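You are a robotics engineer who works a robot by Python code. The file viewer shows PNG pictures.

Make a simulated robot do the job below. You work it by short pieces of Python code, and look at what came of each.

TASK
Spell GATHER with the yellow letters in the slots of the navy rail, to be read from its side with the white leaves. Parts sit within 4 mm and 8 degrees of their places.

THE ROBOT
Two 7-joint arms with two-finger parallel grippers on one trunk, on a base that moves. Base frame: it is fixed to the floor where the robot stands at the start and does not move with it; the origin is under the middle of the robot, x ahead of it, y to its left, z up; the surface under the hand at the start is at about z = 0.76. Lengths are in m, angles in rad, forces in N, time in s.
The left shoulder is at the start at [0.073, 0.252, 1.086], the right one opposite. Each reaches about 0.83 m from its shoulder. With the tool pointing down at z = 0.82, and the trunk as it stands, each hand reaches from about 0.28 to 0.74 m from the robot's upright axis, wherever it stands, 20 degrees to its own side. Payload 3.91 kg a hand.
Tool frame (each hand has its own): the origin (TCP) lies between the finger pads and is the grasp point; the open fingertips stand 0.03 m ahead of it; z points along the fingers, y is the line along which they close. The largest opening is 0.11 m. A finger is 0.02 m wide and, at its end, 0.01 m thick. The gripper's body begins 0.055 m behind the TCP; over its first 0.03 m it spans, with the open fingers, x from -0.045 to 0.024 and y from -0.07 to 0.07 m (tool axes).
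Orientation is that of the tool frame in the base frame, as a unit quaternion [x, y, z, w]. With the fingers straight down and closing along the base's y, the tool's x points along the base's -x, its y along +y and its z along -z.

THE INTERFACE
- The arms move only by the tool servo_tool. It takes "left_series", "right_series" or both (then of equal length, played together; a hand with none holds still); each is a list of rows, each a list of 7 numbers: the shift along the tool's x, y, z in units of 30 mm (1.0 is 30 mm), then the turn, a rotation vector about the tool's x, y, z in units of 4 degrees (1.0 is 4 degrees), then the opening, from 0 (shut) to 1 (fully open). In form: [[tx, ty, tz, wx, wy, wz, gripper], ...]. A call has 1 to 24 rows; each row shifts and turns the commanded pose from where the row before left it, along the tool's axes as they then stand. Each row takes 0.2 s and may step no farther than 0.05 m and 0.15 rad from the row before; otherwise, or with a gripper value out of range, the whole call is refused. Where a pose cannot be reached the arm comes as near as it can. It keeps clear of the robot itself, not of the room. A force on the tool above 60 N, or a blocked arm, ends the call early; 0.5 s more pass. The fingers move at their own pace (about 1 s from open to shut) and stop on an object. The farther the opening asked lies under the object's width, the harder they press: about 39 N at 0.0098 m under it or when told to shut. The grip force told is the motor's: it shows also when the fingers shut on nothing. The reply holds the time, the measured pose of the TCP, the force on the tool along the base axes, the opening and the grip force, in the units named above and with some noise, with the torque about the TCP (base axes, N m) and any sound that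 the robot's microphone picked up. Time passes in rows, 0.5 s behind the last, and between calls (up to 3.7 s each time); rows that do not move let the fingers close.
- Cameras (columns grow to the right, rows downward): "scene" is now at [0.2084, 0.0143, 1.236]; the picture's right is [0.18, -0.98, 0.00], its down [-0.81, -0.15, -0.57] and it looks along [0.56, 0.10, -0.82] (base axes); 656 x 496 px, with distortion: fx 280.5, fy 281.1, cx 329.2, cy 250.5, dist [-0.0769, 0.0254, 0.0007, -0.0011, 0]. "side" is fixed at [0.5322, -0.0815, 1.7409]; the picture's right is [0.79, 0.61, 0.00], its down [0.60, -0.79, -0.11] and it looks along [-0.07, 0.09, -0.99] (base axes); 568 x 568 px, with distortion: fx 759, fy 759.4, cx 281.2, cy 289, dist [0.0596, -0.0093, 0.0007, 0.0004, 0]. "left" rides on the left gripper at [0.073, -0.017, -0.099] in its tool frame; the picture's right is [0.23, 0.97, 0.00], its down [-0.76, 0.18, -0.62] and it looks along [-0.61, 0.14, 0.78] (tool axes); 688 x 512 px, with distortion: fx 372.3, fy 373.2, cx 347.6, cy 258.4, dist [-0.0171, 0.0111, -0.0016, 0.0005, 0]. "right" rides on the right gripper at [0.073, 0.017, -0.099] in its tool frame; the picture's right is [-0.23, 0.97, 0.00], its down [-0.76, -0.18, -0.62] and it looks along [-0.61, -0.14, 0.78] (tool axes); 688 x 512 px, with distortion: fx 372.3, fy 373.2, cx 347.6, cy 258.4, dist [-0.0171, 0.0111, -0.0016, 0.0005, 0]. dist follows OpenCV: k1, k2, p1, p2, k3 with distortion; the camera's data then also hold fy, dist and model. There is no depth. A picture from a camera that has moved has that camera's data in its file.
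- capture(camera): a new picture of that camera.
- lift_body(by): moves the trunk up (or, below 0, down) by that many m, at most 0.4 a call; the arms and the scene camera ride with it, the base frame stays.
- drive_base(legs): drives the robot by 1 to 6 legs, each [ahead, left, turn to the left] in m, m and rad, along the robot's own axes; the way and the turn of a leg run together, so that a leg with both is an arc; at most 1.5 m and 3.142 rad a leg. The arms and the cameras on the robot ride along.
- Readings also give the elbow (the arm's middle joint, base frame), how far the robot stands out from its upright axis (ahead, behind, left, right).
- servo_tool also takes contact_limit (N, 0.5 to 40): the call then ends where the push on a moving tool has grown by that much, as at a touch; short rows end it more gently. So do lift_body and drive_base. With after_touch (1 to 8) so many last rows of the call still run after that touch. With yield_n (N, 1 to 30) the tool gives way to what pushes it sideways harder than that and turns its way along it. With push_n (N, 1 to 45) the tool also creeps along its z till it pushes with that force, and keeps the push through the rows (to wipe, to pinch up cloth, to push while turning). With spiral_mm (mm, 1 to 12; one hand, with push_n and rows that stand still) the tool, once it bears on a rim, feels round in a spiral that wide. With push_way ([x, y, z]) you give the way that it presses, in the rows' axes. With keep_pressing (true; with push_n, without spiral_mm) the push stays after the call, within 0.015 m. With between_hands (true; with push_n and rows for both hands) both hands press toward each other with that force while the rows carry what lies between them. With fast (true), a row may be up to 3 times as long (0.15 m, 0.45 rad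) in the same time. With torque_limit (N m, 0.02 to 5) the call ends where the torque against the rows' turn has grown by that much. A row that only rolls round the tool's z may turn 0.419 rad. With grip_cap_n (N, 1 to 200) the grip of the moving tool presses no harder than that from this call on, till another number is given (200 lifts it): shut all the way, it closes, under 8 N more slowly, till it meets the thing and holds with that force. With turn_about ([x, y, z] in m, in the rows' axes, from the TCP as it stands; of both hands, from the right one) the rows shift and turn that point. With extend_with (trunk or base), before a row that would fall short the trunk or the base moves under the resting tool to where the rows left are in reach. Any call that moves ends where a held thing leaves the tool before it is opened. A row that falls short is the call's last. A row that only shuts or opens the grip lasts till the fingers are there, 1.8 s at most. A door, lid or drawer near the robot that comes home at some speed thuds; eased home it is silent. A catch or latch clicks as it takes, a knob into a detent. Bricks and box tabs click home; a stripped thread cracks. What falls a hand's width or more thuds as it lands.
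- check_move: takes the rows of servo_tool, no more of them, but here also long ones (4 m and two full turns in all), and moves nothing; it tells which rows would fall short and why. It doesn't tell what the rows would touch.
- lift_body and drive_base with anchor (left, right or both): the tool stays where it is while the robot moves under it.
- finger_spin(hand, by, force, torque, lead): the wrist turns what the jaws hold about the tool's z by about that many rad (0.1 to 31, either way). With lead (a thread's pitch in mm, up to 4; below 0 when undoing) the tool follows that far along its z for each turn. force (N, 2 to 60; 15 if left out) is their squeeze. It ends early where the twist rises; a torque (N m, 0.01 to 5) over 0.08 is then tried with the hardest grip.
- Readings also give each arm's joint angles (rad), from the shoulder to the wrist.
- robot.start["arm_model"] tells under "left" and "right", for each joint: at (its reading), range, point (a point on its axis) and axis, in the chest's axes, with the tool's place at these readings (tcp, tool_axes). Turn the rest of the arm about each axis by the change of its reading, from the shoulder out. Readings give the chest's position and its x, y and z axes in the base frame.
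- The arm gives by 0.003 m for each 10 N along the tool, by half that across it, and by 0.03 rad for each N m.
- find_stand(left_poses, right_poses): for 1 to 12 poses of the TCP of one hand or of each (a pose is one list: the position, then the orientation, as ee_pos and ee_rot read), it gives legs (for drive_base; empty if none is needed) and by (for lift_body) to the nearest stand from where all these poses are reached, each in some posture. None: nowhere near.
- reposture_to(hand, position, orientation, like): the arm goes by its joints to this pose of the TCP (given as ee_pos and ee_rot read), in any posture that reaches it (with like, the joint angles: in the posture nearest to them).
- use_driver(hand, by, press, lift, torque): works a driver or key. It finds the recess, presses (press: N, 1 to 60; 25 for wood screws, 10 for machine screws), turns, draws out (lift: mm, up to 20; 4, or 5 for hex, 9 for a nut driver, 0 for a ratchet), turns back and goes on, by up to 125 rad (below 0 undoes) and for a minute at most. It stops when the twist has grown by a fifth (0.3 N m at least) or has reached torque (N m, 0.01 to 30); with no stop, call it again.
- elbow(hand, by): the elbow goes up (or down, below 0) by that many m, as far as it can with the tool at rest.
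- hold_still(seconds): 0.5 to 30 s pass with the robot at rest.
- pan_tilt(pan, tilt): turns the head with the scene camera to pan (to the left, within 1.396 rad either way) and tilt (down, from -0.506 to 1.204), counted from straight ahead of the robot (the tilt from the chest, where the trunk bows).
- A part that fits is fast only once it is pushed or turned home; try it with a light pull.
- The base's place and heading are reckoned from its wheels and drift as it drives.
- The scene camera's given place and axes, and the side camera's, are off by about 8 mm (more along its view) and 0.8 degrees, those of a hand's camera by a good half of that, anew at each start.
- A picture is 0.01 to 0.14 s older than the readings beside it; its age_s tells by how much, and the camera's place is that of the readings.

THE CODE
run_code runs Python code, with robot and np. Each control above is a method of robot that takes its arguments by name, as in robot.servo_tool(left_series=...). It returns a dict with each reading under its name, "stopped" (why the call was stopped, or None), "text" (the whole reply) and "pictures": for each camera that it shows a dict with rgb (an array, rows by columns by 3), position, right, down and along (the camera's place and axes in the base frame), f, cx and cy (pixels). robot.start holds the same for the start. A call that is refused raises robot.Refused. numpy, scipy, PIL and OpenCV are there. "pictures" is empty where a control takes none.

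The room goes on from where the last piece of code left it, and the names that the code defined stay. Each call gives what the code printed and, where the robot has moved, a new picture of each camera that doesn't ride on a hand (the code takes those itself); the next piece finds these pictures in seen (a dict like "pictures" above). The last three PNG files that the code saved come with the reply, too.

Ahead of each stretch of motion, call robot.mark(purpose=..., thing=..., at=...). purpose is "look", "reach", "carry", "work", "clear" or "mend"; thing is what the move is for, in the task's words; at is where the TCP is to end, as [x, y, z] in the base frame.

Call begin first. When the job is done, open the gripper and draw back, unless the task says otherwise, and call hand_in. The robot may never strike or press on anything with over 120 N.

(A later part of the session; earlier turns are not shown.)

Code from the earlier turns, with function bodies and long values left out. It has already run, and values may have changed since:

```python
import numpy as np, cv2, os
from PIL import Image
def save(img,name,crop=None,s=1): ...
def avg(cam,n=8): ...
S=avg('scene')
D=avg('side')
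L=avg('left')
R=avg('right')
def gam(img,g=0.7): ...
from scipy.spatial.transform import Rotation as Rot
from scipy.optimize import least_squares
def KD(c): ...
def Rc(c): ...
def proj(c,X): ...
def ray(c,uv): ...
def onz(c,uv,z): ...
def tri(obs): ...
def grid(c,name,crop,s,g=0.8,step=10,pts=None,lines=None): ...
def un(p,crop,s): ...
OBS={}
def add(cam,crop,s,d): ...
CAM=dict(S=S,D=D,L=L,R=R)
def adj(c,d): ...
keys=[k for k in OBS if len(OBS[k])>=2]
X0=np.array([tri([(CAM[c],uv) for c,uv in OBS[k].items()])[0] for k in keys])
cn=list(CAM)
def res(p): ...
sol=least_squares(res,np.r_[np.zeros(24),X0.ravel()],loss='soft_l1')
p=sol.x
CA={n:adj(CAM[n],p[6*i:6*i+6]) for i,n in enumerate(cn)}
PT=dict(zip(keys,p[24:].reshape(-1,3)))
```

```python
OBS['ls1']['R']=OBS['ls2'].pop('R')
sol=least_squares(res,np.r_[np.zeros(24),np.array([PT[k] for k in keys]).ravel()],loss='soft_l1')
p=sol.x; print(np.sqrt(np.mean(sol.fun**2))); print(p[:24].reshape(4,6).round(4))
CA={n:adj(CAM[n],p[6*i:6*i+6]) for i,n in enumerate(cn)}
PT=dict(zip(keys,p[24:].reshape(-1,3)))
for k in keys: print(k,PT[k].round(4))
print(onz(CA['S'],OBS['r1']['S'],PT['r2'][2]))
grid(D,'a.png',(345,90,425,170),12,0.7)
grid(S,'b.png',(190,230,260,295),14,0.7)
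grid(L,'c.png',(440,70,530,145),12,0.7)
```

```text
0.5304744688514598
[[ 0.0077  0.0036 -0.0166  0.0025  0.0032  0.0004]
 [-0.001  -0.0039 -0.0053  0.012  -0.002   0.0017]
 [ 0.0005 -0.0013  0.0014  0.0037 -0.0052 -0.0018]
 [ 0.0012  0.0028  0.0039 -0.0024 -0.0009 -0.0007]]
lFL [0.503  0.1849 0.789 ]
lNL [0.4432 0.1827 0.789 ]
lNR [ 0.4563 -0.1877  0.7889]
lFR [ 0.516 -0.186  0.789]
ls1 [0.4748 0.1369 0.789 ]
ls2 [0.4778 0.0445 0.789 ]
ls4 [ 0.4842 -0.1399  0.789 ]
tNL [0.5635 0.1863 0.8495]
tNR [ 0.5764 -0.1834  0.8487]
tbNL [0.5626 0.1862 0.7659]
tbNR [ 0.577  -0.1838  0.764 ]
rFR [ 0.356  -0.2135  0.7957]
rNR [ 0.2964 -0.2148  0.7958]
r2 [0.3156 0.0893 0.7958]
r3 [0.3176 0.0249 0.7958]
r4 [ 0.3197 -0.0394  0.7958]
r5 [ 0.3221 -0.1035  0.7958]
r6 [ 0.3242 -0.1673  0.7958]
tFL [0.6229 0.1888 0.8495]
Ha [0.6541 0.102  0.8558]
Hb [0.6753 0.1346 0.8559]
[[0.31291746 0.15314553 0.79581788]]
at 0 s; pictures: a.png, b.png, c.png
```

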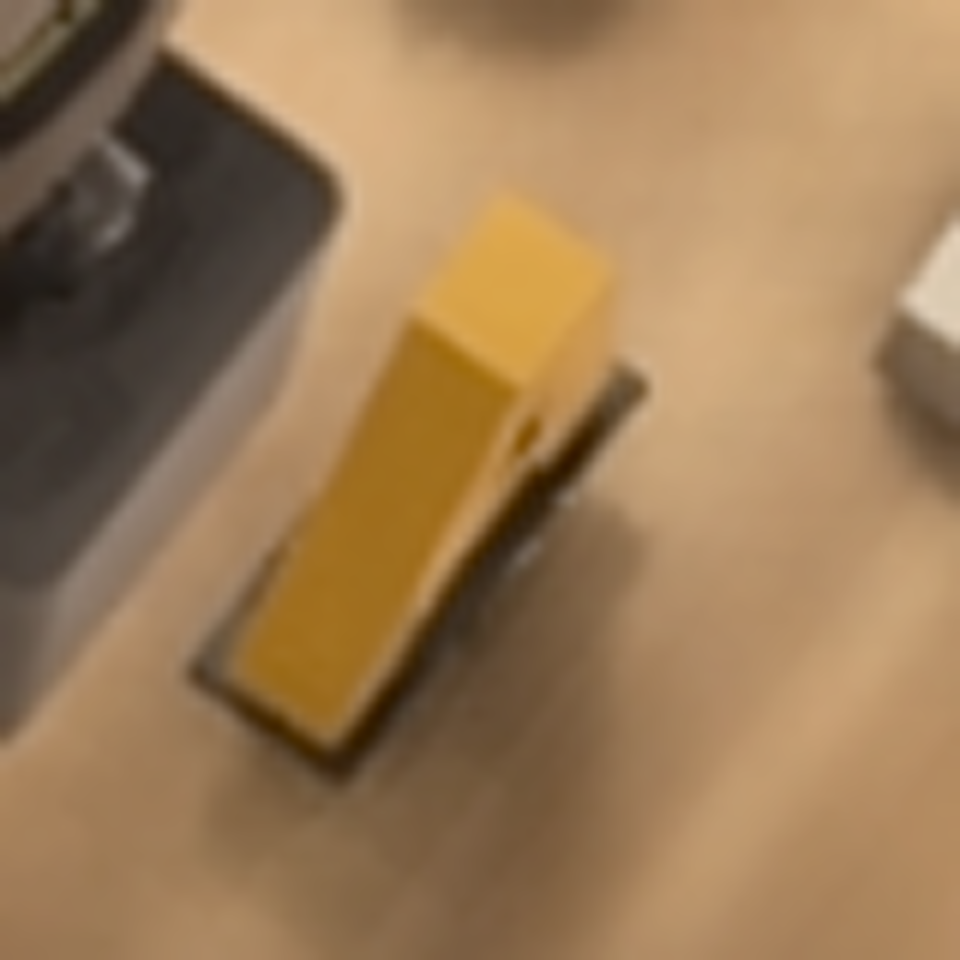

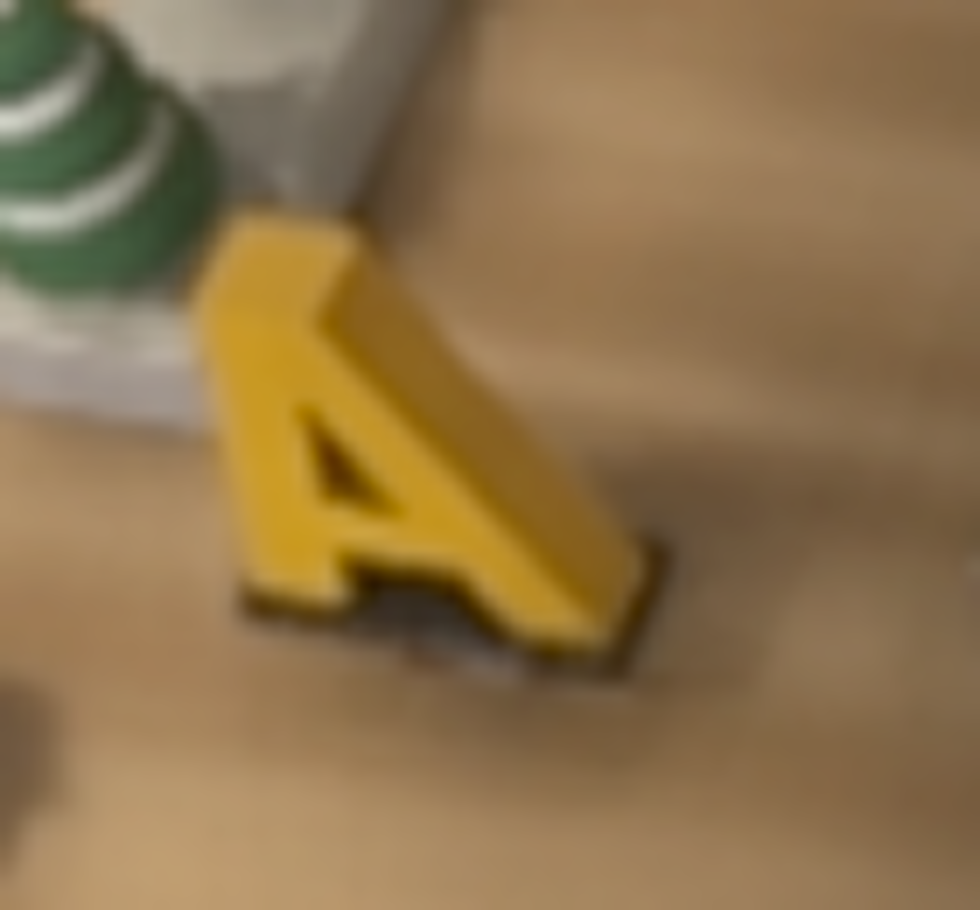

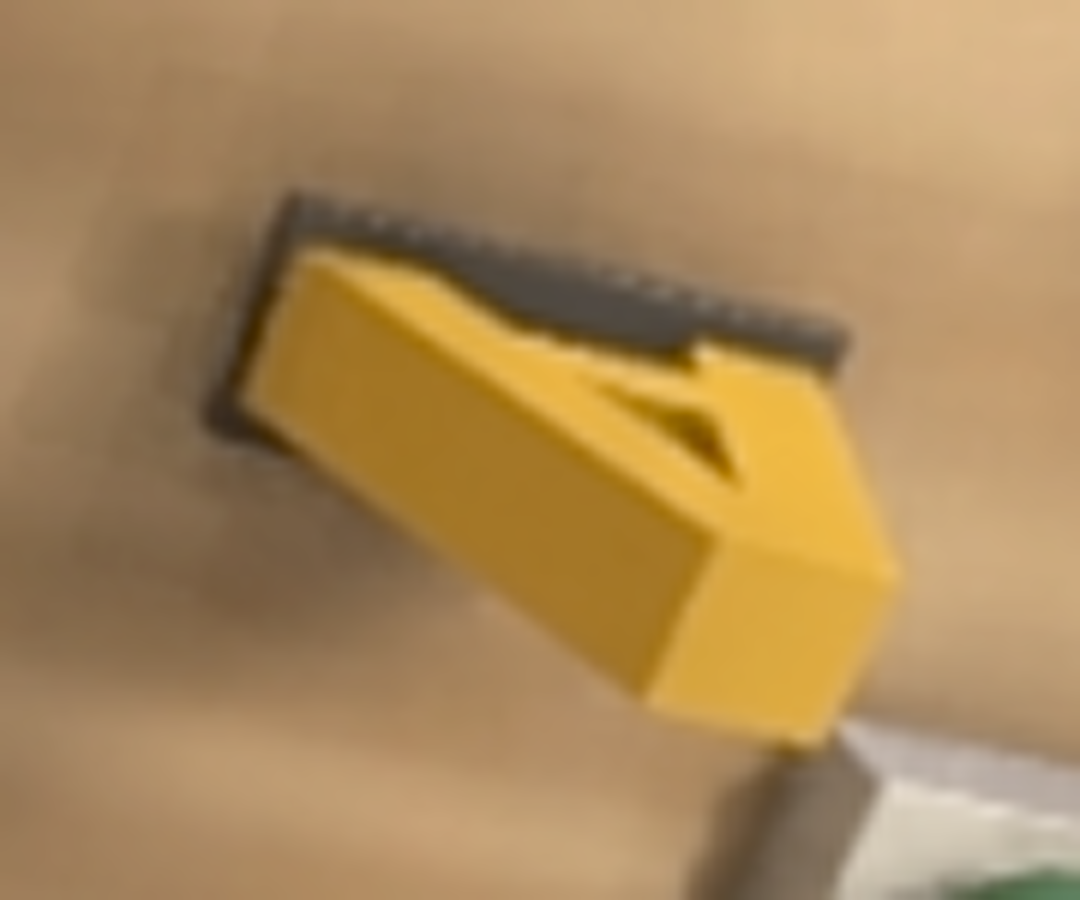

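```python
grid(D,'a.png',(275,360,425,505),9,0.7)
grid(S,'b.png',(365,155,475,225),12,0.7)
grid(D,'c.png',(365,230,510,370),9,0.7)
```

```text
at 0 s; pictures: a.png, b.png, c.png
```

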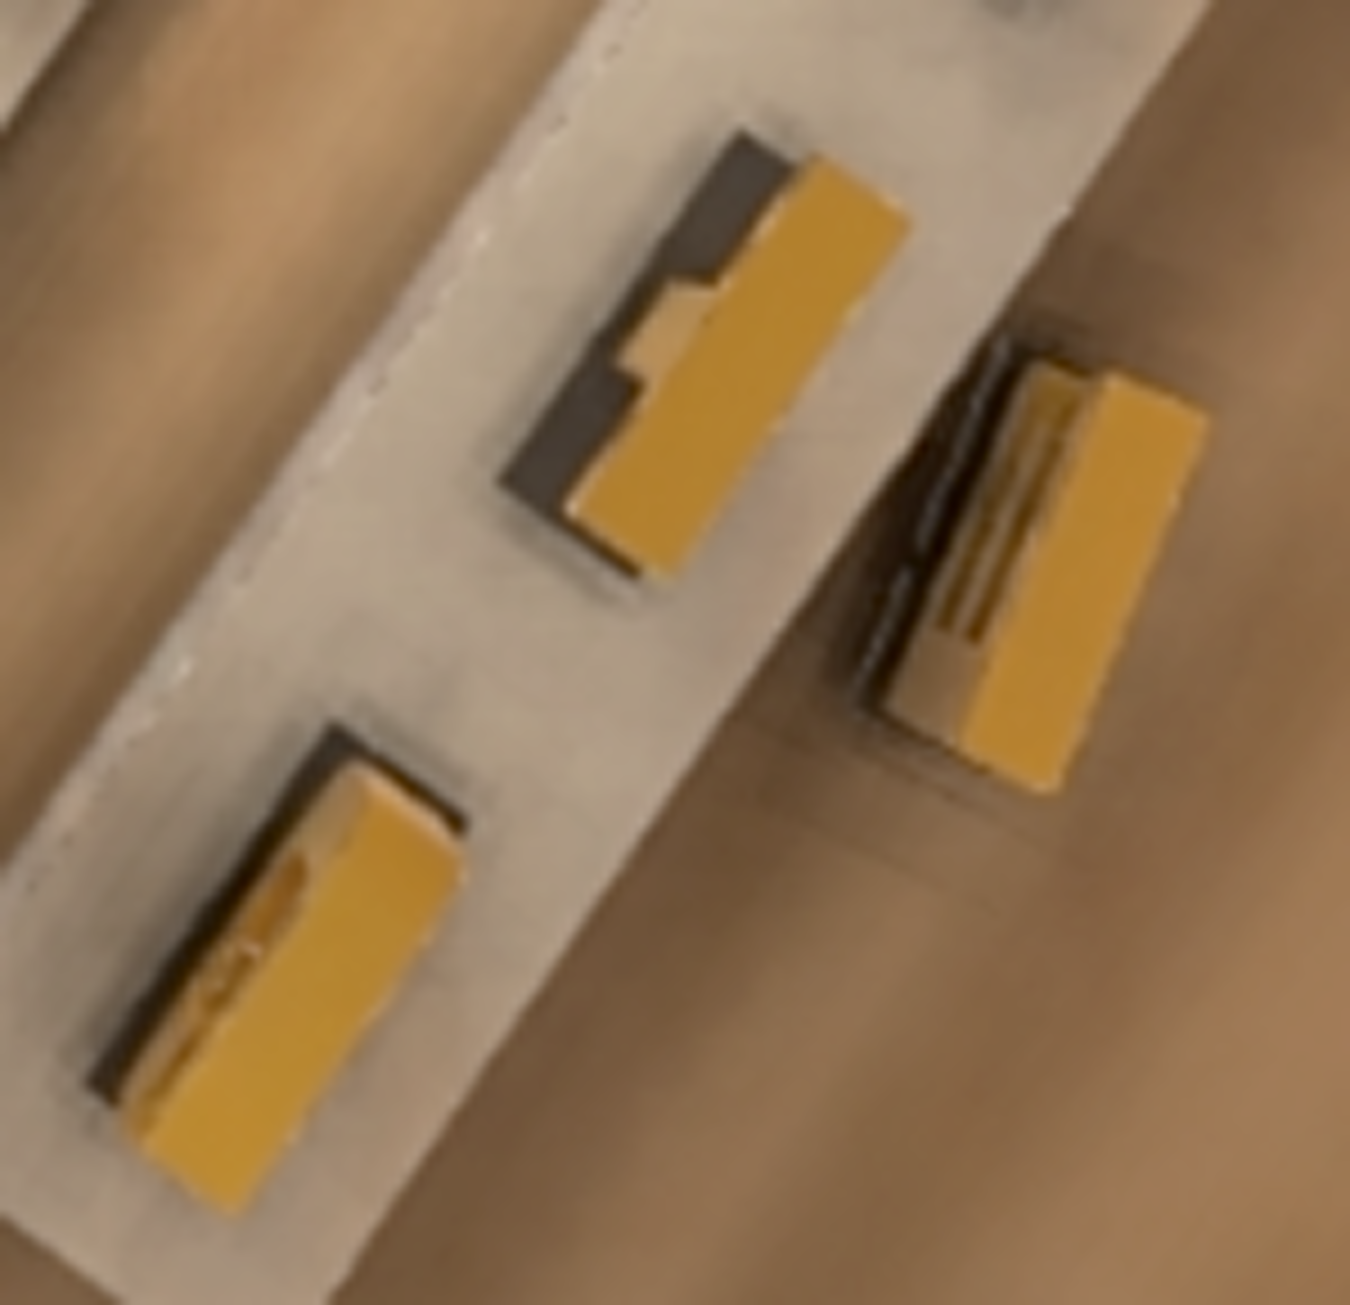

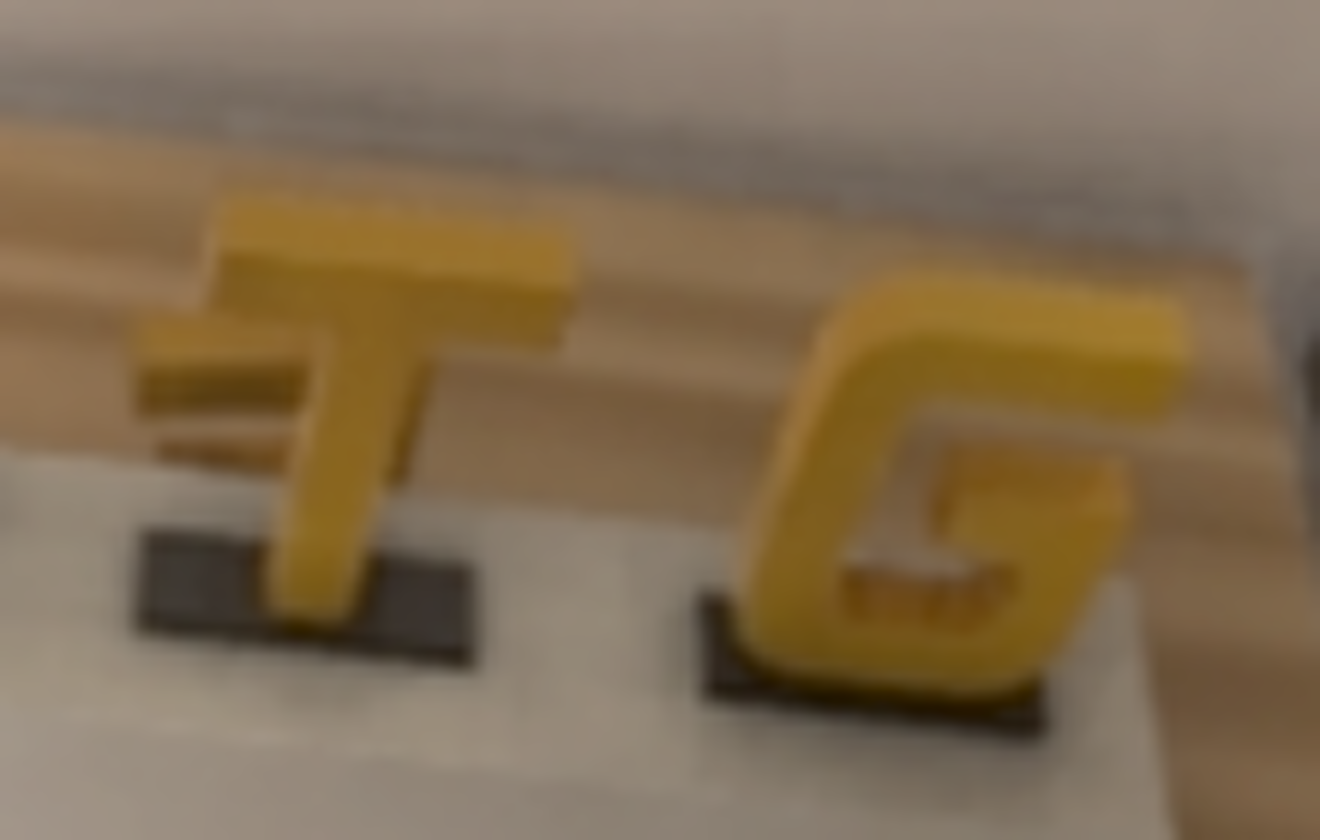

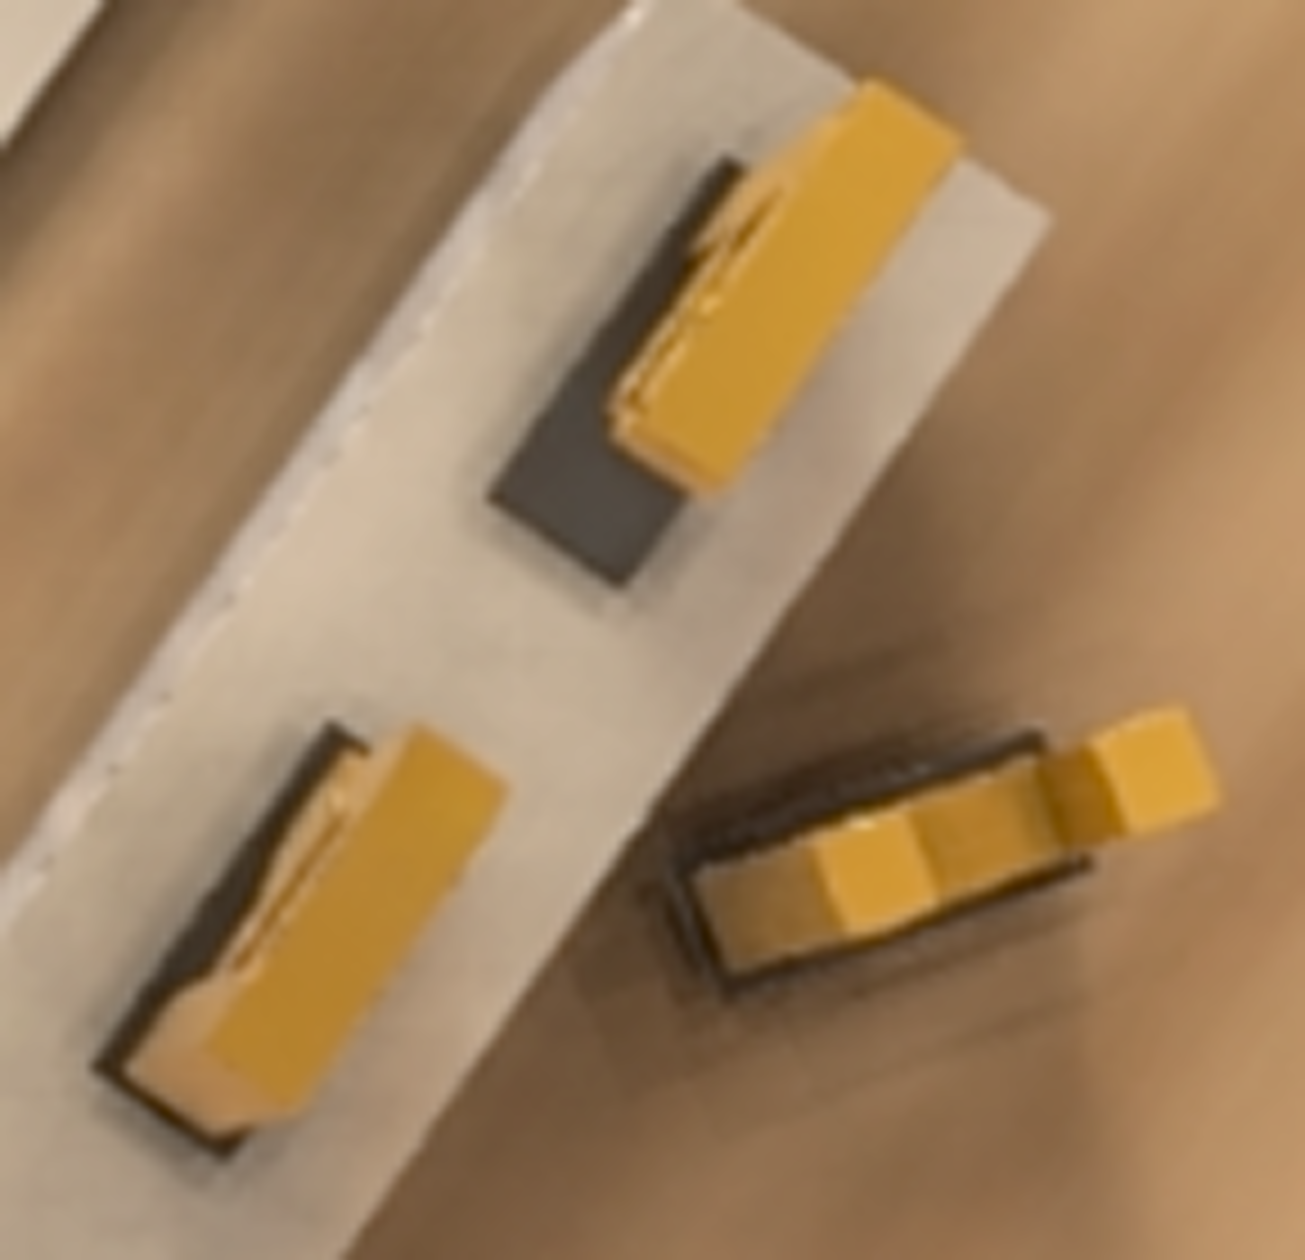

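```python
def T2(*a):
    X,e=tri([(CA[c],un(p,crop,s)) for c,crop,s,p in a]); print(X.round(4),[q.tolist() for q in e]); return X
cD=('D',(345,90),12);cS=('S',(190,230),14);cL=('L',(440,70),12)
print('A top')
At=[T2(cD+((412,315),),cS+((322,320),),cL+((720,540),)),T2(cD+((517,388),),cS+((362,228),),cL+((645,703),)),T2(cD+((615,262),),cS+((235,212),),cL+((825,748),)),T2(cD+((507,188),),cS+((192,305),),cL+((900,578),))]
print(np.mean(At,0))
print('A plate')
T2(cD+((183,672),),cS+((625,675),),cL+((290,195),));T2(cD+((343,785),),cS+((672,540),),cL+((198,425),));T2(cS+((235,600),),cL+((855,335),))
dD=('D',(275,360),9);dS=('S',(365,155),12)
print('T top')
T2(dD+((820,152),),dS+((215,260),));T2(dD+((915,220),),dS+((222,200),));T2(dD+((662,585),),dS+((580,232),));T2(dD+((566,512),),dS+((578,290),))
T2(dD+((820,152),),dS+((215,260),),('L',(170,190),6,(178,312)))
print('T plate')
T2(dD+((742,128),),dS+((135,625),),('L',(170,190),6,(298,72)));T2(dD+((497,482),),dS+((478,660),))
print('G');T2(dD+((233,1220),),dS+((1190,305),));T2(dD+((140,1152),),dS+((1190,360),))
T2(dD+((333,720),),dS+((700,690),));T2(dD+((83,1085),),dS+((1048,730),))
print('E');T2(dD+((1112,368),),dS+((135,370),),('L',(170,190),6,(322,322)));T2(dD+((1215,415),),dS+((135,322),),('L',(170,190),6,(320,375)))
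def top(c,crop,s,pts,z):
    X=onz(CA[c],[un(p,crop,s) for p in pts],z); print(X.round(4),X.mean(0).round(4)); return X
print('E top');X=top('D',(275,360),9,[(1112,368),(1215,415),(1052,800),(952,752)],0.856); d=X[0]+X[1]-X[2]-X[3]; print(np.degrees(np.arctan2(-d[0],d[1])),np.linalg.norm(d)/2,np.linalg.norm(X[0]-X[1]))
print('H top');X=top('D',(365,230),9,[(1087,738),(1180,705),(1222,800),(1128,838),(812,845),(900,812),(942,903),(850,940)],0.856); d=X[:4].mean(0)-X[4:].mean(0); print(np.degrees(np.arctan2(-d[0],d[1])),np.linalg.norm(d))
print('R plate');top('D',(365,230),9,[(330,720),(225,1165),(92,1065)],0.8535)
print('F plate');top('D',(365,230),9,[(730,155),(620,590),(485,497)],0.8535)
print('G plate');top('D',(275,360),9,[(333,720),(472,825),(83,1085)],0.8535)
print('T plate');top('D',(275,360),9,[(742,128),(497,482)],0.8535)
```

```text
A top
[0.4255 0.2487 0.8577] [[-0.1, 0.1], [-0.4, 0.1], [-0.6, 0.3]]
[0.4386 0.2484 0.859 ] [[-0.1, 0.1], [-0.3, 0.1], [-0.4, 0.3]]
[0.4386 0.2653 0.8583] [[-0.1, -0.0], [0.0, 0.0], [0.0, 0.1]]
[0.4251 0.2654 0.8569] [[-0.2, 0.0], [0.0, 0.1], [0.0, 0.4]]
[0.43195901 0.25696051 0.85797249]
A plate
[0.4212 0.2285 0.7848] [[-0.0, 0.1], [-0.2, -0.0], [-0.2, -0.0]]
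[0.4423 0.2288 0.7854] [[-0.1, -0.1], [0.2, 0.1], [0.2, 0.3]]
[0.4197 0.2832 0.7899] [[-0.1, 0.0], [-0.1, 0.0]]
T top
[ 0.5943 -0.0179  0.9229] [[-0.1, 0.1], [-0.1, -0.0]]
[ 0.608  -0.0178  0.923 ] [[-0.2, 0.3], [-0.2, -0.1]]
[ 0.6094 -0.0704  0.9247] [[-0.2, 0.2], [-0.2, -0.1]]
[ 0.5953 -0.0703  0.9254] [[-0.0, 0.0], [-0.0, -0.0]]
[ 0.5947 -0.0175  0.9226] [[0.4, 0.0], [-0.3, -0.0], [-0.8, -0.4]]
T plate
[ 0.59   -0.0163  0.8506] [[-0.2, 0.1], [-0.1, 0.0], [0.1, 0.2]]
[ 0.5919 -0.0717  0.8518] [[-0.0, 0.0], [-0.0, -0.0]]
G
[ 0.6127 -0.1597  0.9241] [[-0.6, 0.4], [-0.5, -0.1]]
[ 0.5997 -0.1592  0.9244] [[0.1, -0.1], [0.1, 0.0]]
[ 0.5933 -0.1082  0.8506] [[0.3, -0.2], [0.2, 0.1]]
[ 0.5952 -0.164   0.851 ] [[0.2, -0.1], [0.1, 0.0]]
E
[ 0.6464 -0.011   0.8542] [[0.9, -0.5], [-0.1, 0.1], [-1.0, -0.3]]
[ 0.6599 -0.0096  0.8543] [[-0.4, 0.5], [-0.2, -0.3], [0.2, -0.4]]
E top
[[ 0.6457 -0.0122  0.856 ]
 [ 0.6597 -0.009   0.856 ]
 [ 0.6715 -0.0608  0.856 ]
 [ 0.6579 -0.0637  0.856 ]] [ 0.6587 -0.0364  0.856 ]
13.127781223474969 0.05300831210392631 0.014326571601270738
H top
[[0.6659 0.133  0.856 ]
 [0.6729 0.1438 0.856 ]
 [0.6844 0.1369 0.856 ]
 [0.6776 0.1255 0.856 ]
 [0.6458 0.1001 0.856 ]
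 [0.6523 0.1105 0.856 ]
 [0.6635 0.1041 0.856 ]
 [0.6568 0.093  0.856 ]] [0.6649 0.1184 0.856 ]
-32.06556359859108 0.03885048581157993
R plate
[[0.5866 0.0758 0.8535]
 [0.61   0.0206 0.8535]
 [0.5886 0.0206 0.8535]] [0.5951 0.039  0.8535]
F plate
[[0.5843 0.1684 0.8535]
 [0.6067 0.1126 0.8535]
 [0.5854 0.1119 0.8535]] [0.5921 0.131  0.8535]
G plate
[[ 0.593  -0.1085  0.8535]
 [ 0.615  -0.1082  0.8535]
 [ 0.595  -0.1641  0.8535]] [ 0.601  -0.1269  0.8535]
T plate
[[ 0.59   -0.0162  0.8535]
 [ 0.5918 -0.0717  0.8535]] [ 0.5909 -0.044   0.8535]
at 0 s; pictures: none, as the robot has not moved
```

```python
R0m=np.diag([-1.,1,-1])
def Rz(a): return Rot.from_euler('z',a,degrees=True).as_matrix()
def Ry(a): return Rot.from_euler('y',a,degrees=True).as_matrix()
def Rx(a): return Rot.from_euler('x',a,degrees=True).as_matrix()
def ori(psi,tilt=0,roll=0): return Rz(psi)@R0m@Rx(roll)@Ry(tilt)
def row(p0,R0,p1,R1,g):
    return list(R0.T@(np.array(p1)-p0)/0.03)+list(Rot.from_matrix(R0.T@R1).as_rotvec()/np.radians(4))+[float(g)]
ST=robot.start
def pose(h,st=None):
    st=st or ST
    return np.array(st[h+'_ee_pos'],float),Rot.from_quat(st[h+'_ee_rot']).as_matrix()
def chk(h,wps):
    p,Rm=pose(h); rows=[]
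    for q,Rq in wps:
        rows.append(row(p,Rm,q,Rq,0.3)); p,Rm=np.array(q,float),Rq
    return robot.check_move(**{h+'_series':rows})
r=chk('left',[((0.6,-0.136,0.98),ori(90)),((0.605,-0.136,0.91),ori(92)),((0.6,-0.136,0.98),ori(90)),((0.313,0.153,0.92),ori(92)),((0.313,0.153,0.86),ori(92))])
print(r)
r=chk('left',[((0.6,-0.136,0.98),ori(-88)),((0.605,-0.136,0.91),ori(-88)),((0.6,-0.136,0.98),ori(-88)),((0.313,0.153,0.92),ori(-88)),((0.313,0.153,0.86),ori(-88))])
print(r['text'])
grid(S,'a.png',(130,0,380,160),5,0.6)
grid(S,'b.png',(460,100,656,310),5,0.6)
grid(D,'c.png',(160,0,420,220),5,0.6)
```

```text
{'stopped': None, 'text': "left hand would fall short: row 1, 2, 3, 4 (row 1: the arm would meet the robot's body; short by 0.068 m and 0.314 rad; another posture of the arm reaches the last pose; with extend_with the robot looks for a place from which the rows are in reach)", 'left hand would fall short': "row 1, 2, 3, 4 (row 1: the arm would meet the robot's body; short by 0.068 m and 0.314 rad; another posture of the arm reaches the last pose; with extend_with the robot looks for a place from which the rows are in reach)", 'pictures': {}}
left hand would fall short: row 1, 2, 3, 4 (row 1: joint 7 at its end (1 is at the shoulder); short by 0.107 m and 0.506 rad; another posture of the arm reaches the last pose; with extend_with the robot looks for a place from which the rows are in reach)
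at 0 s; pictures: scene, side, a.png, b.png, c.png
```

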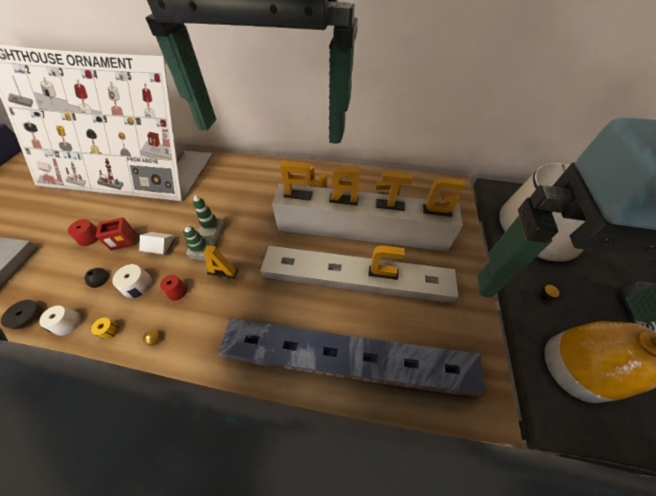

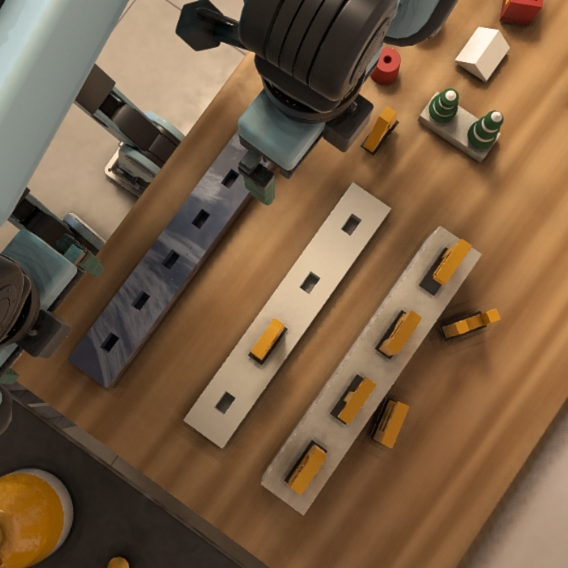

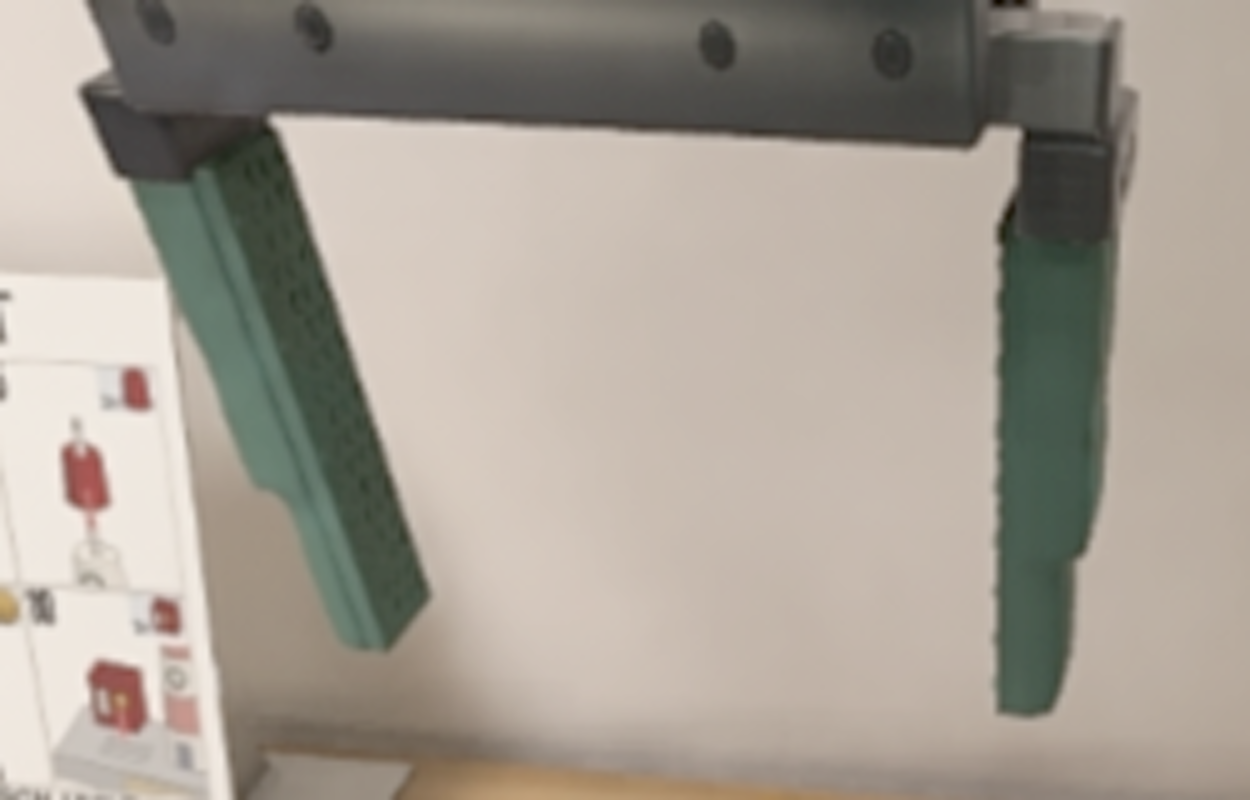

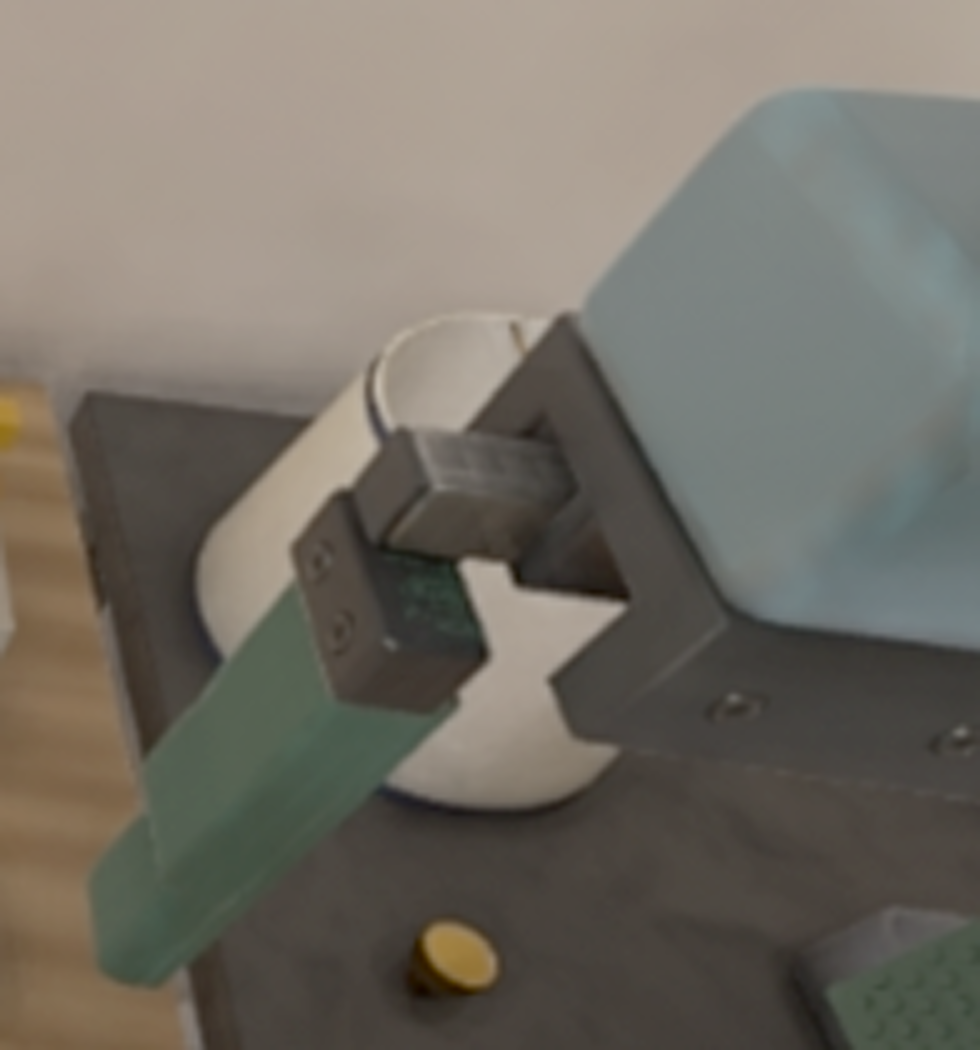

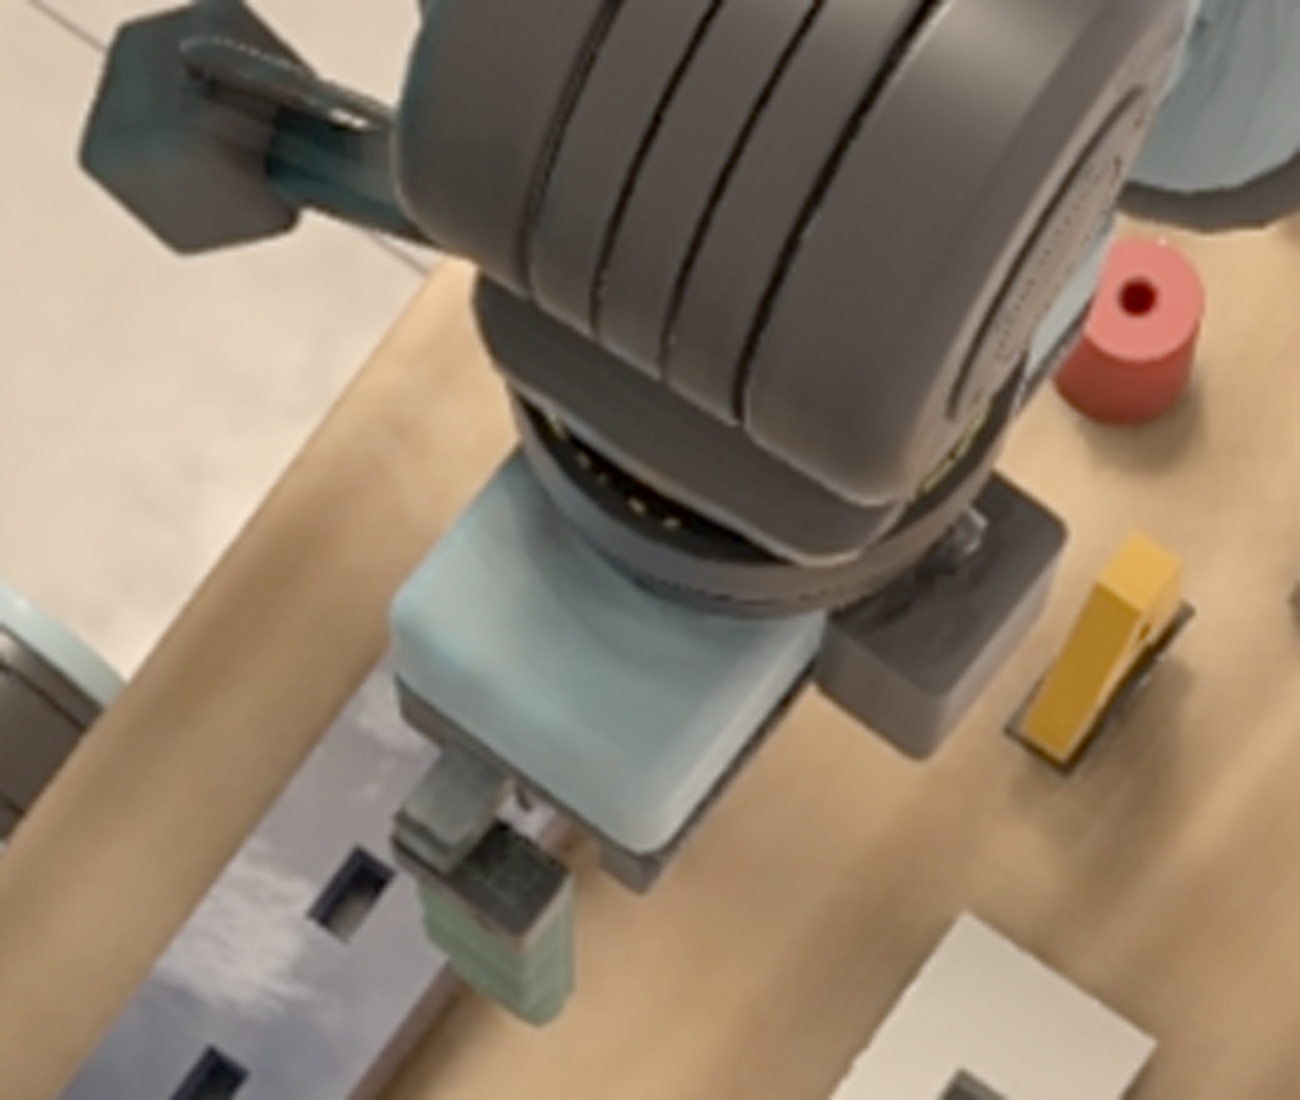

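```python
picks=dict(G=((0.605,-0.136,0.915),2),A=((0.432,0.257,0.85),0),T=((0.601,-0.044,0.915),2),H=((0.665,0.118,0.84),-32),E=((0.659,-0.036,0.86),13),R=((0.599,0.048,0.915),2))
slots=[np.array([0.3131,0.1533])+i*np.array([0.00222,-0.0641]) for i in range(6)]
import re
for h in ['left','right']:
  for sg in [90,-90]:
    print('==',h,sg)
    for k,(q,a) in picks.items():
        r=chk(h,[(np.array(q)+[0,0,0.07],ori(sg*0.99+a)),(q,ori(sg+a))]); print(k,r['text'][:170])
    for i,s in enumerate(slots):
        r=chk(h,[((*s,0.95),ori(sg+2)),((*s,0.86),ori(sg+2))]); print(i+1,r['text'][:170])
grid(R,'a.png',(0,60,344,400),4,0.7)
grid(S,'b.png',(490,120,656,440),4,0.7)
```

```text
== left 90
G left hand would fall short: row 1, 2 (row 1: the arm would meet the robot's body; short by 0.071 m and 0.349 rad; no clear posture reaches the last pose from here; it doe
A every row is in reach
T every row is in reach
H every row is in reach
E left hand would fall short: row 1, 2 (row 1: the arm would meet the robot's body; short by 0.024 m and 0.122 rad; no clear posture reaches the last pose from here; it doe
R every row is in reach
1 every row is in reach
2 every row is in reach
3 every row is in reach
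4 every row is in reach
5 left hand would fall short: row 1, 2 (row 1: the arm would meet the other arm; short by 0.073 m and 0.419 rad; the last pose is in reach with the trunk moved by 0.05 m; w
6 left hand would fall short: row 1, 2 (row 1: the arm would meet the other arm; short by 0.132 m and 0.628 rad; the last pose is in reach with the trunk moved by 0.05 m; w
== left -90
G left hand would fall short: row 1, 2 (row 1: joint 7 at its end (1 is at the shoulder); short by 0.108 m and 0.506 rad; no clear posture reaches the last pose from here; 
A left hand would fall short: row 1, 2 (row 1: joint 6, 7 at its end (1 is at the shoulder); short by 0.07 m and 0.401 rad; another posture of the arm reaches the last pose
T left hand would fall short: row 1, 2 (row 1: joint 7 at its end (1 is at the shoulder); short by 0.085 m and 0.489 rad; another posture of the arm reaches the last pose; 
H left hand would fall short: row 1, 2 (row 1: joint 7 at its end (1 is at the shoulder); short by 0.174 m and 1.117 rad; another posture of the arm reaches the last pose; 
E left hand would fall short: row 1, 2 (row 1: joint 7 at its end (1 is at the shoulder); short by 0.108 m and 0.419 rad; no clear posture reaches the last pose from here; 
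R left hand would fall short: row 1, 2 (row 1: joint 6, 7 at its end (1 is at the shoulder); short by 0.077 m and 0.489 rad; another posture of the arm reaches the last pos
1 every row is in reach
2 every row is in reach
3 every row is in reach
4 every row is in reach
5 left hand would fall short: row 1, 2 (row 1: the arm would meet the other arm; short by 0.073 m and 0.384 rad; the last pose is in reach with the trunk moved by 0.05 m; w
6 left hand would fall short: row 1, 2 (row 1: the arm would meet the other arm; short by 0.132 m and 0.611 rad; the last pose is in reach with the trunk moved by 0.05 m; w
== right 90
G right hand would fall short: row 1, 2 (row 1: joint 6, 7 at its end (1 is at the shoulder); short by 0.1 m and 0.541 rad; another posture of the arm reaches the last pose
A right hand would fall short: row 1, 2 (row 1: the arm would meet the other arm; short by 0.27 m and 0.925 rad; no clear posture reaches the last pose from here; it does w
T right hand would fall short: row 1, 2 (row 1: joint 7 at its end (1 is at the shoulder); short by 0.096 m and 0.489 rad; another posture of the arm reaches the last pose;
H right hand would fall short: row 1, 2 (row 1: joint 7 at its end (1 is at the shoulder); short by 0.09 m and 0.209 rad; no clear posture reaches the last pose from here; 
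E right hand would fall short: row 1, 2 (row 1: joint 7 at its end (1 is at the shoulder); short by 0.153 m and 0.716 rad; another posture of the arm reaches the last pose;
R right hand would fall short: row 1, 2 (row 1: joint 7 at its end (1 is at the shoulder); short by 0.102 m and 0.454 rad; another posture of the arm reaches the last pose;
1 right hand would fall short: row 1, 2 (row 1: the arm would meet the other arm; short by 0.046 m and 0.209 rad; another posture of the arm reaches the last pose; with ext
2 every row is in reach
3 every row is in reach
4 every row is in reach
5 every row is in reach
6 right hand would fall short: row 2 (row 2: joint 6, 7 at its end (1 is at the shoulder); short by 0.087 m and 0.035 rad; another posture of the arm reaches the last pose;
== right -90
G every row is in reach
A right hand would fall short: row 1, 2 (row 1: the arm would meet the other arm; short by 0.27 m and 0.925 rad; no clear posture reaches the last pose from here; it does w
T every row is in reach
H right hand would fall short: row 1, 2 (row 1: the arm would meet the robot's body; short by 0.079 m and 0.349 rad; no clear posture reaches the last pose from here; it do
E every row is in reach
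R every row is in reach
1 right hand would fall short: row 1, 2 (row 1: the arm would meet the other arm; short by 0.041 m and 0.192 rad; another posture of the arm reaches the last pose; with ext
2 every row is in reach
3 every row is in reach
4 every row is in reach
5 every row is in reach
6 every row is in reach
at 0 s; pictures: scene, side, a.png, b.png
```

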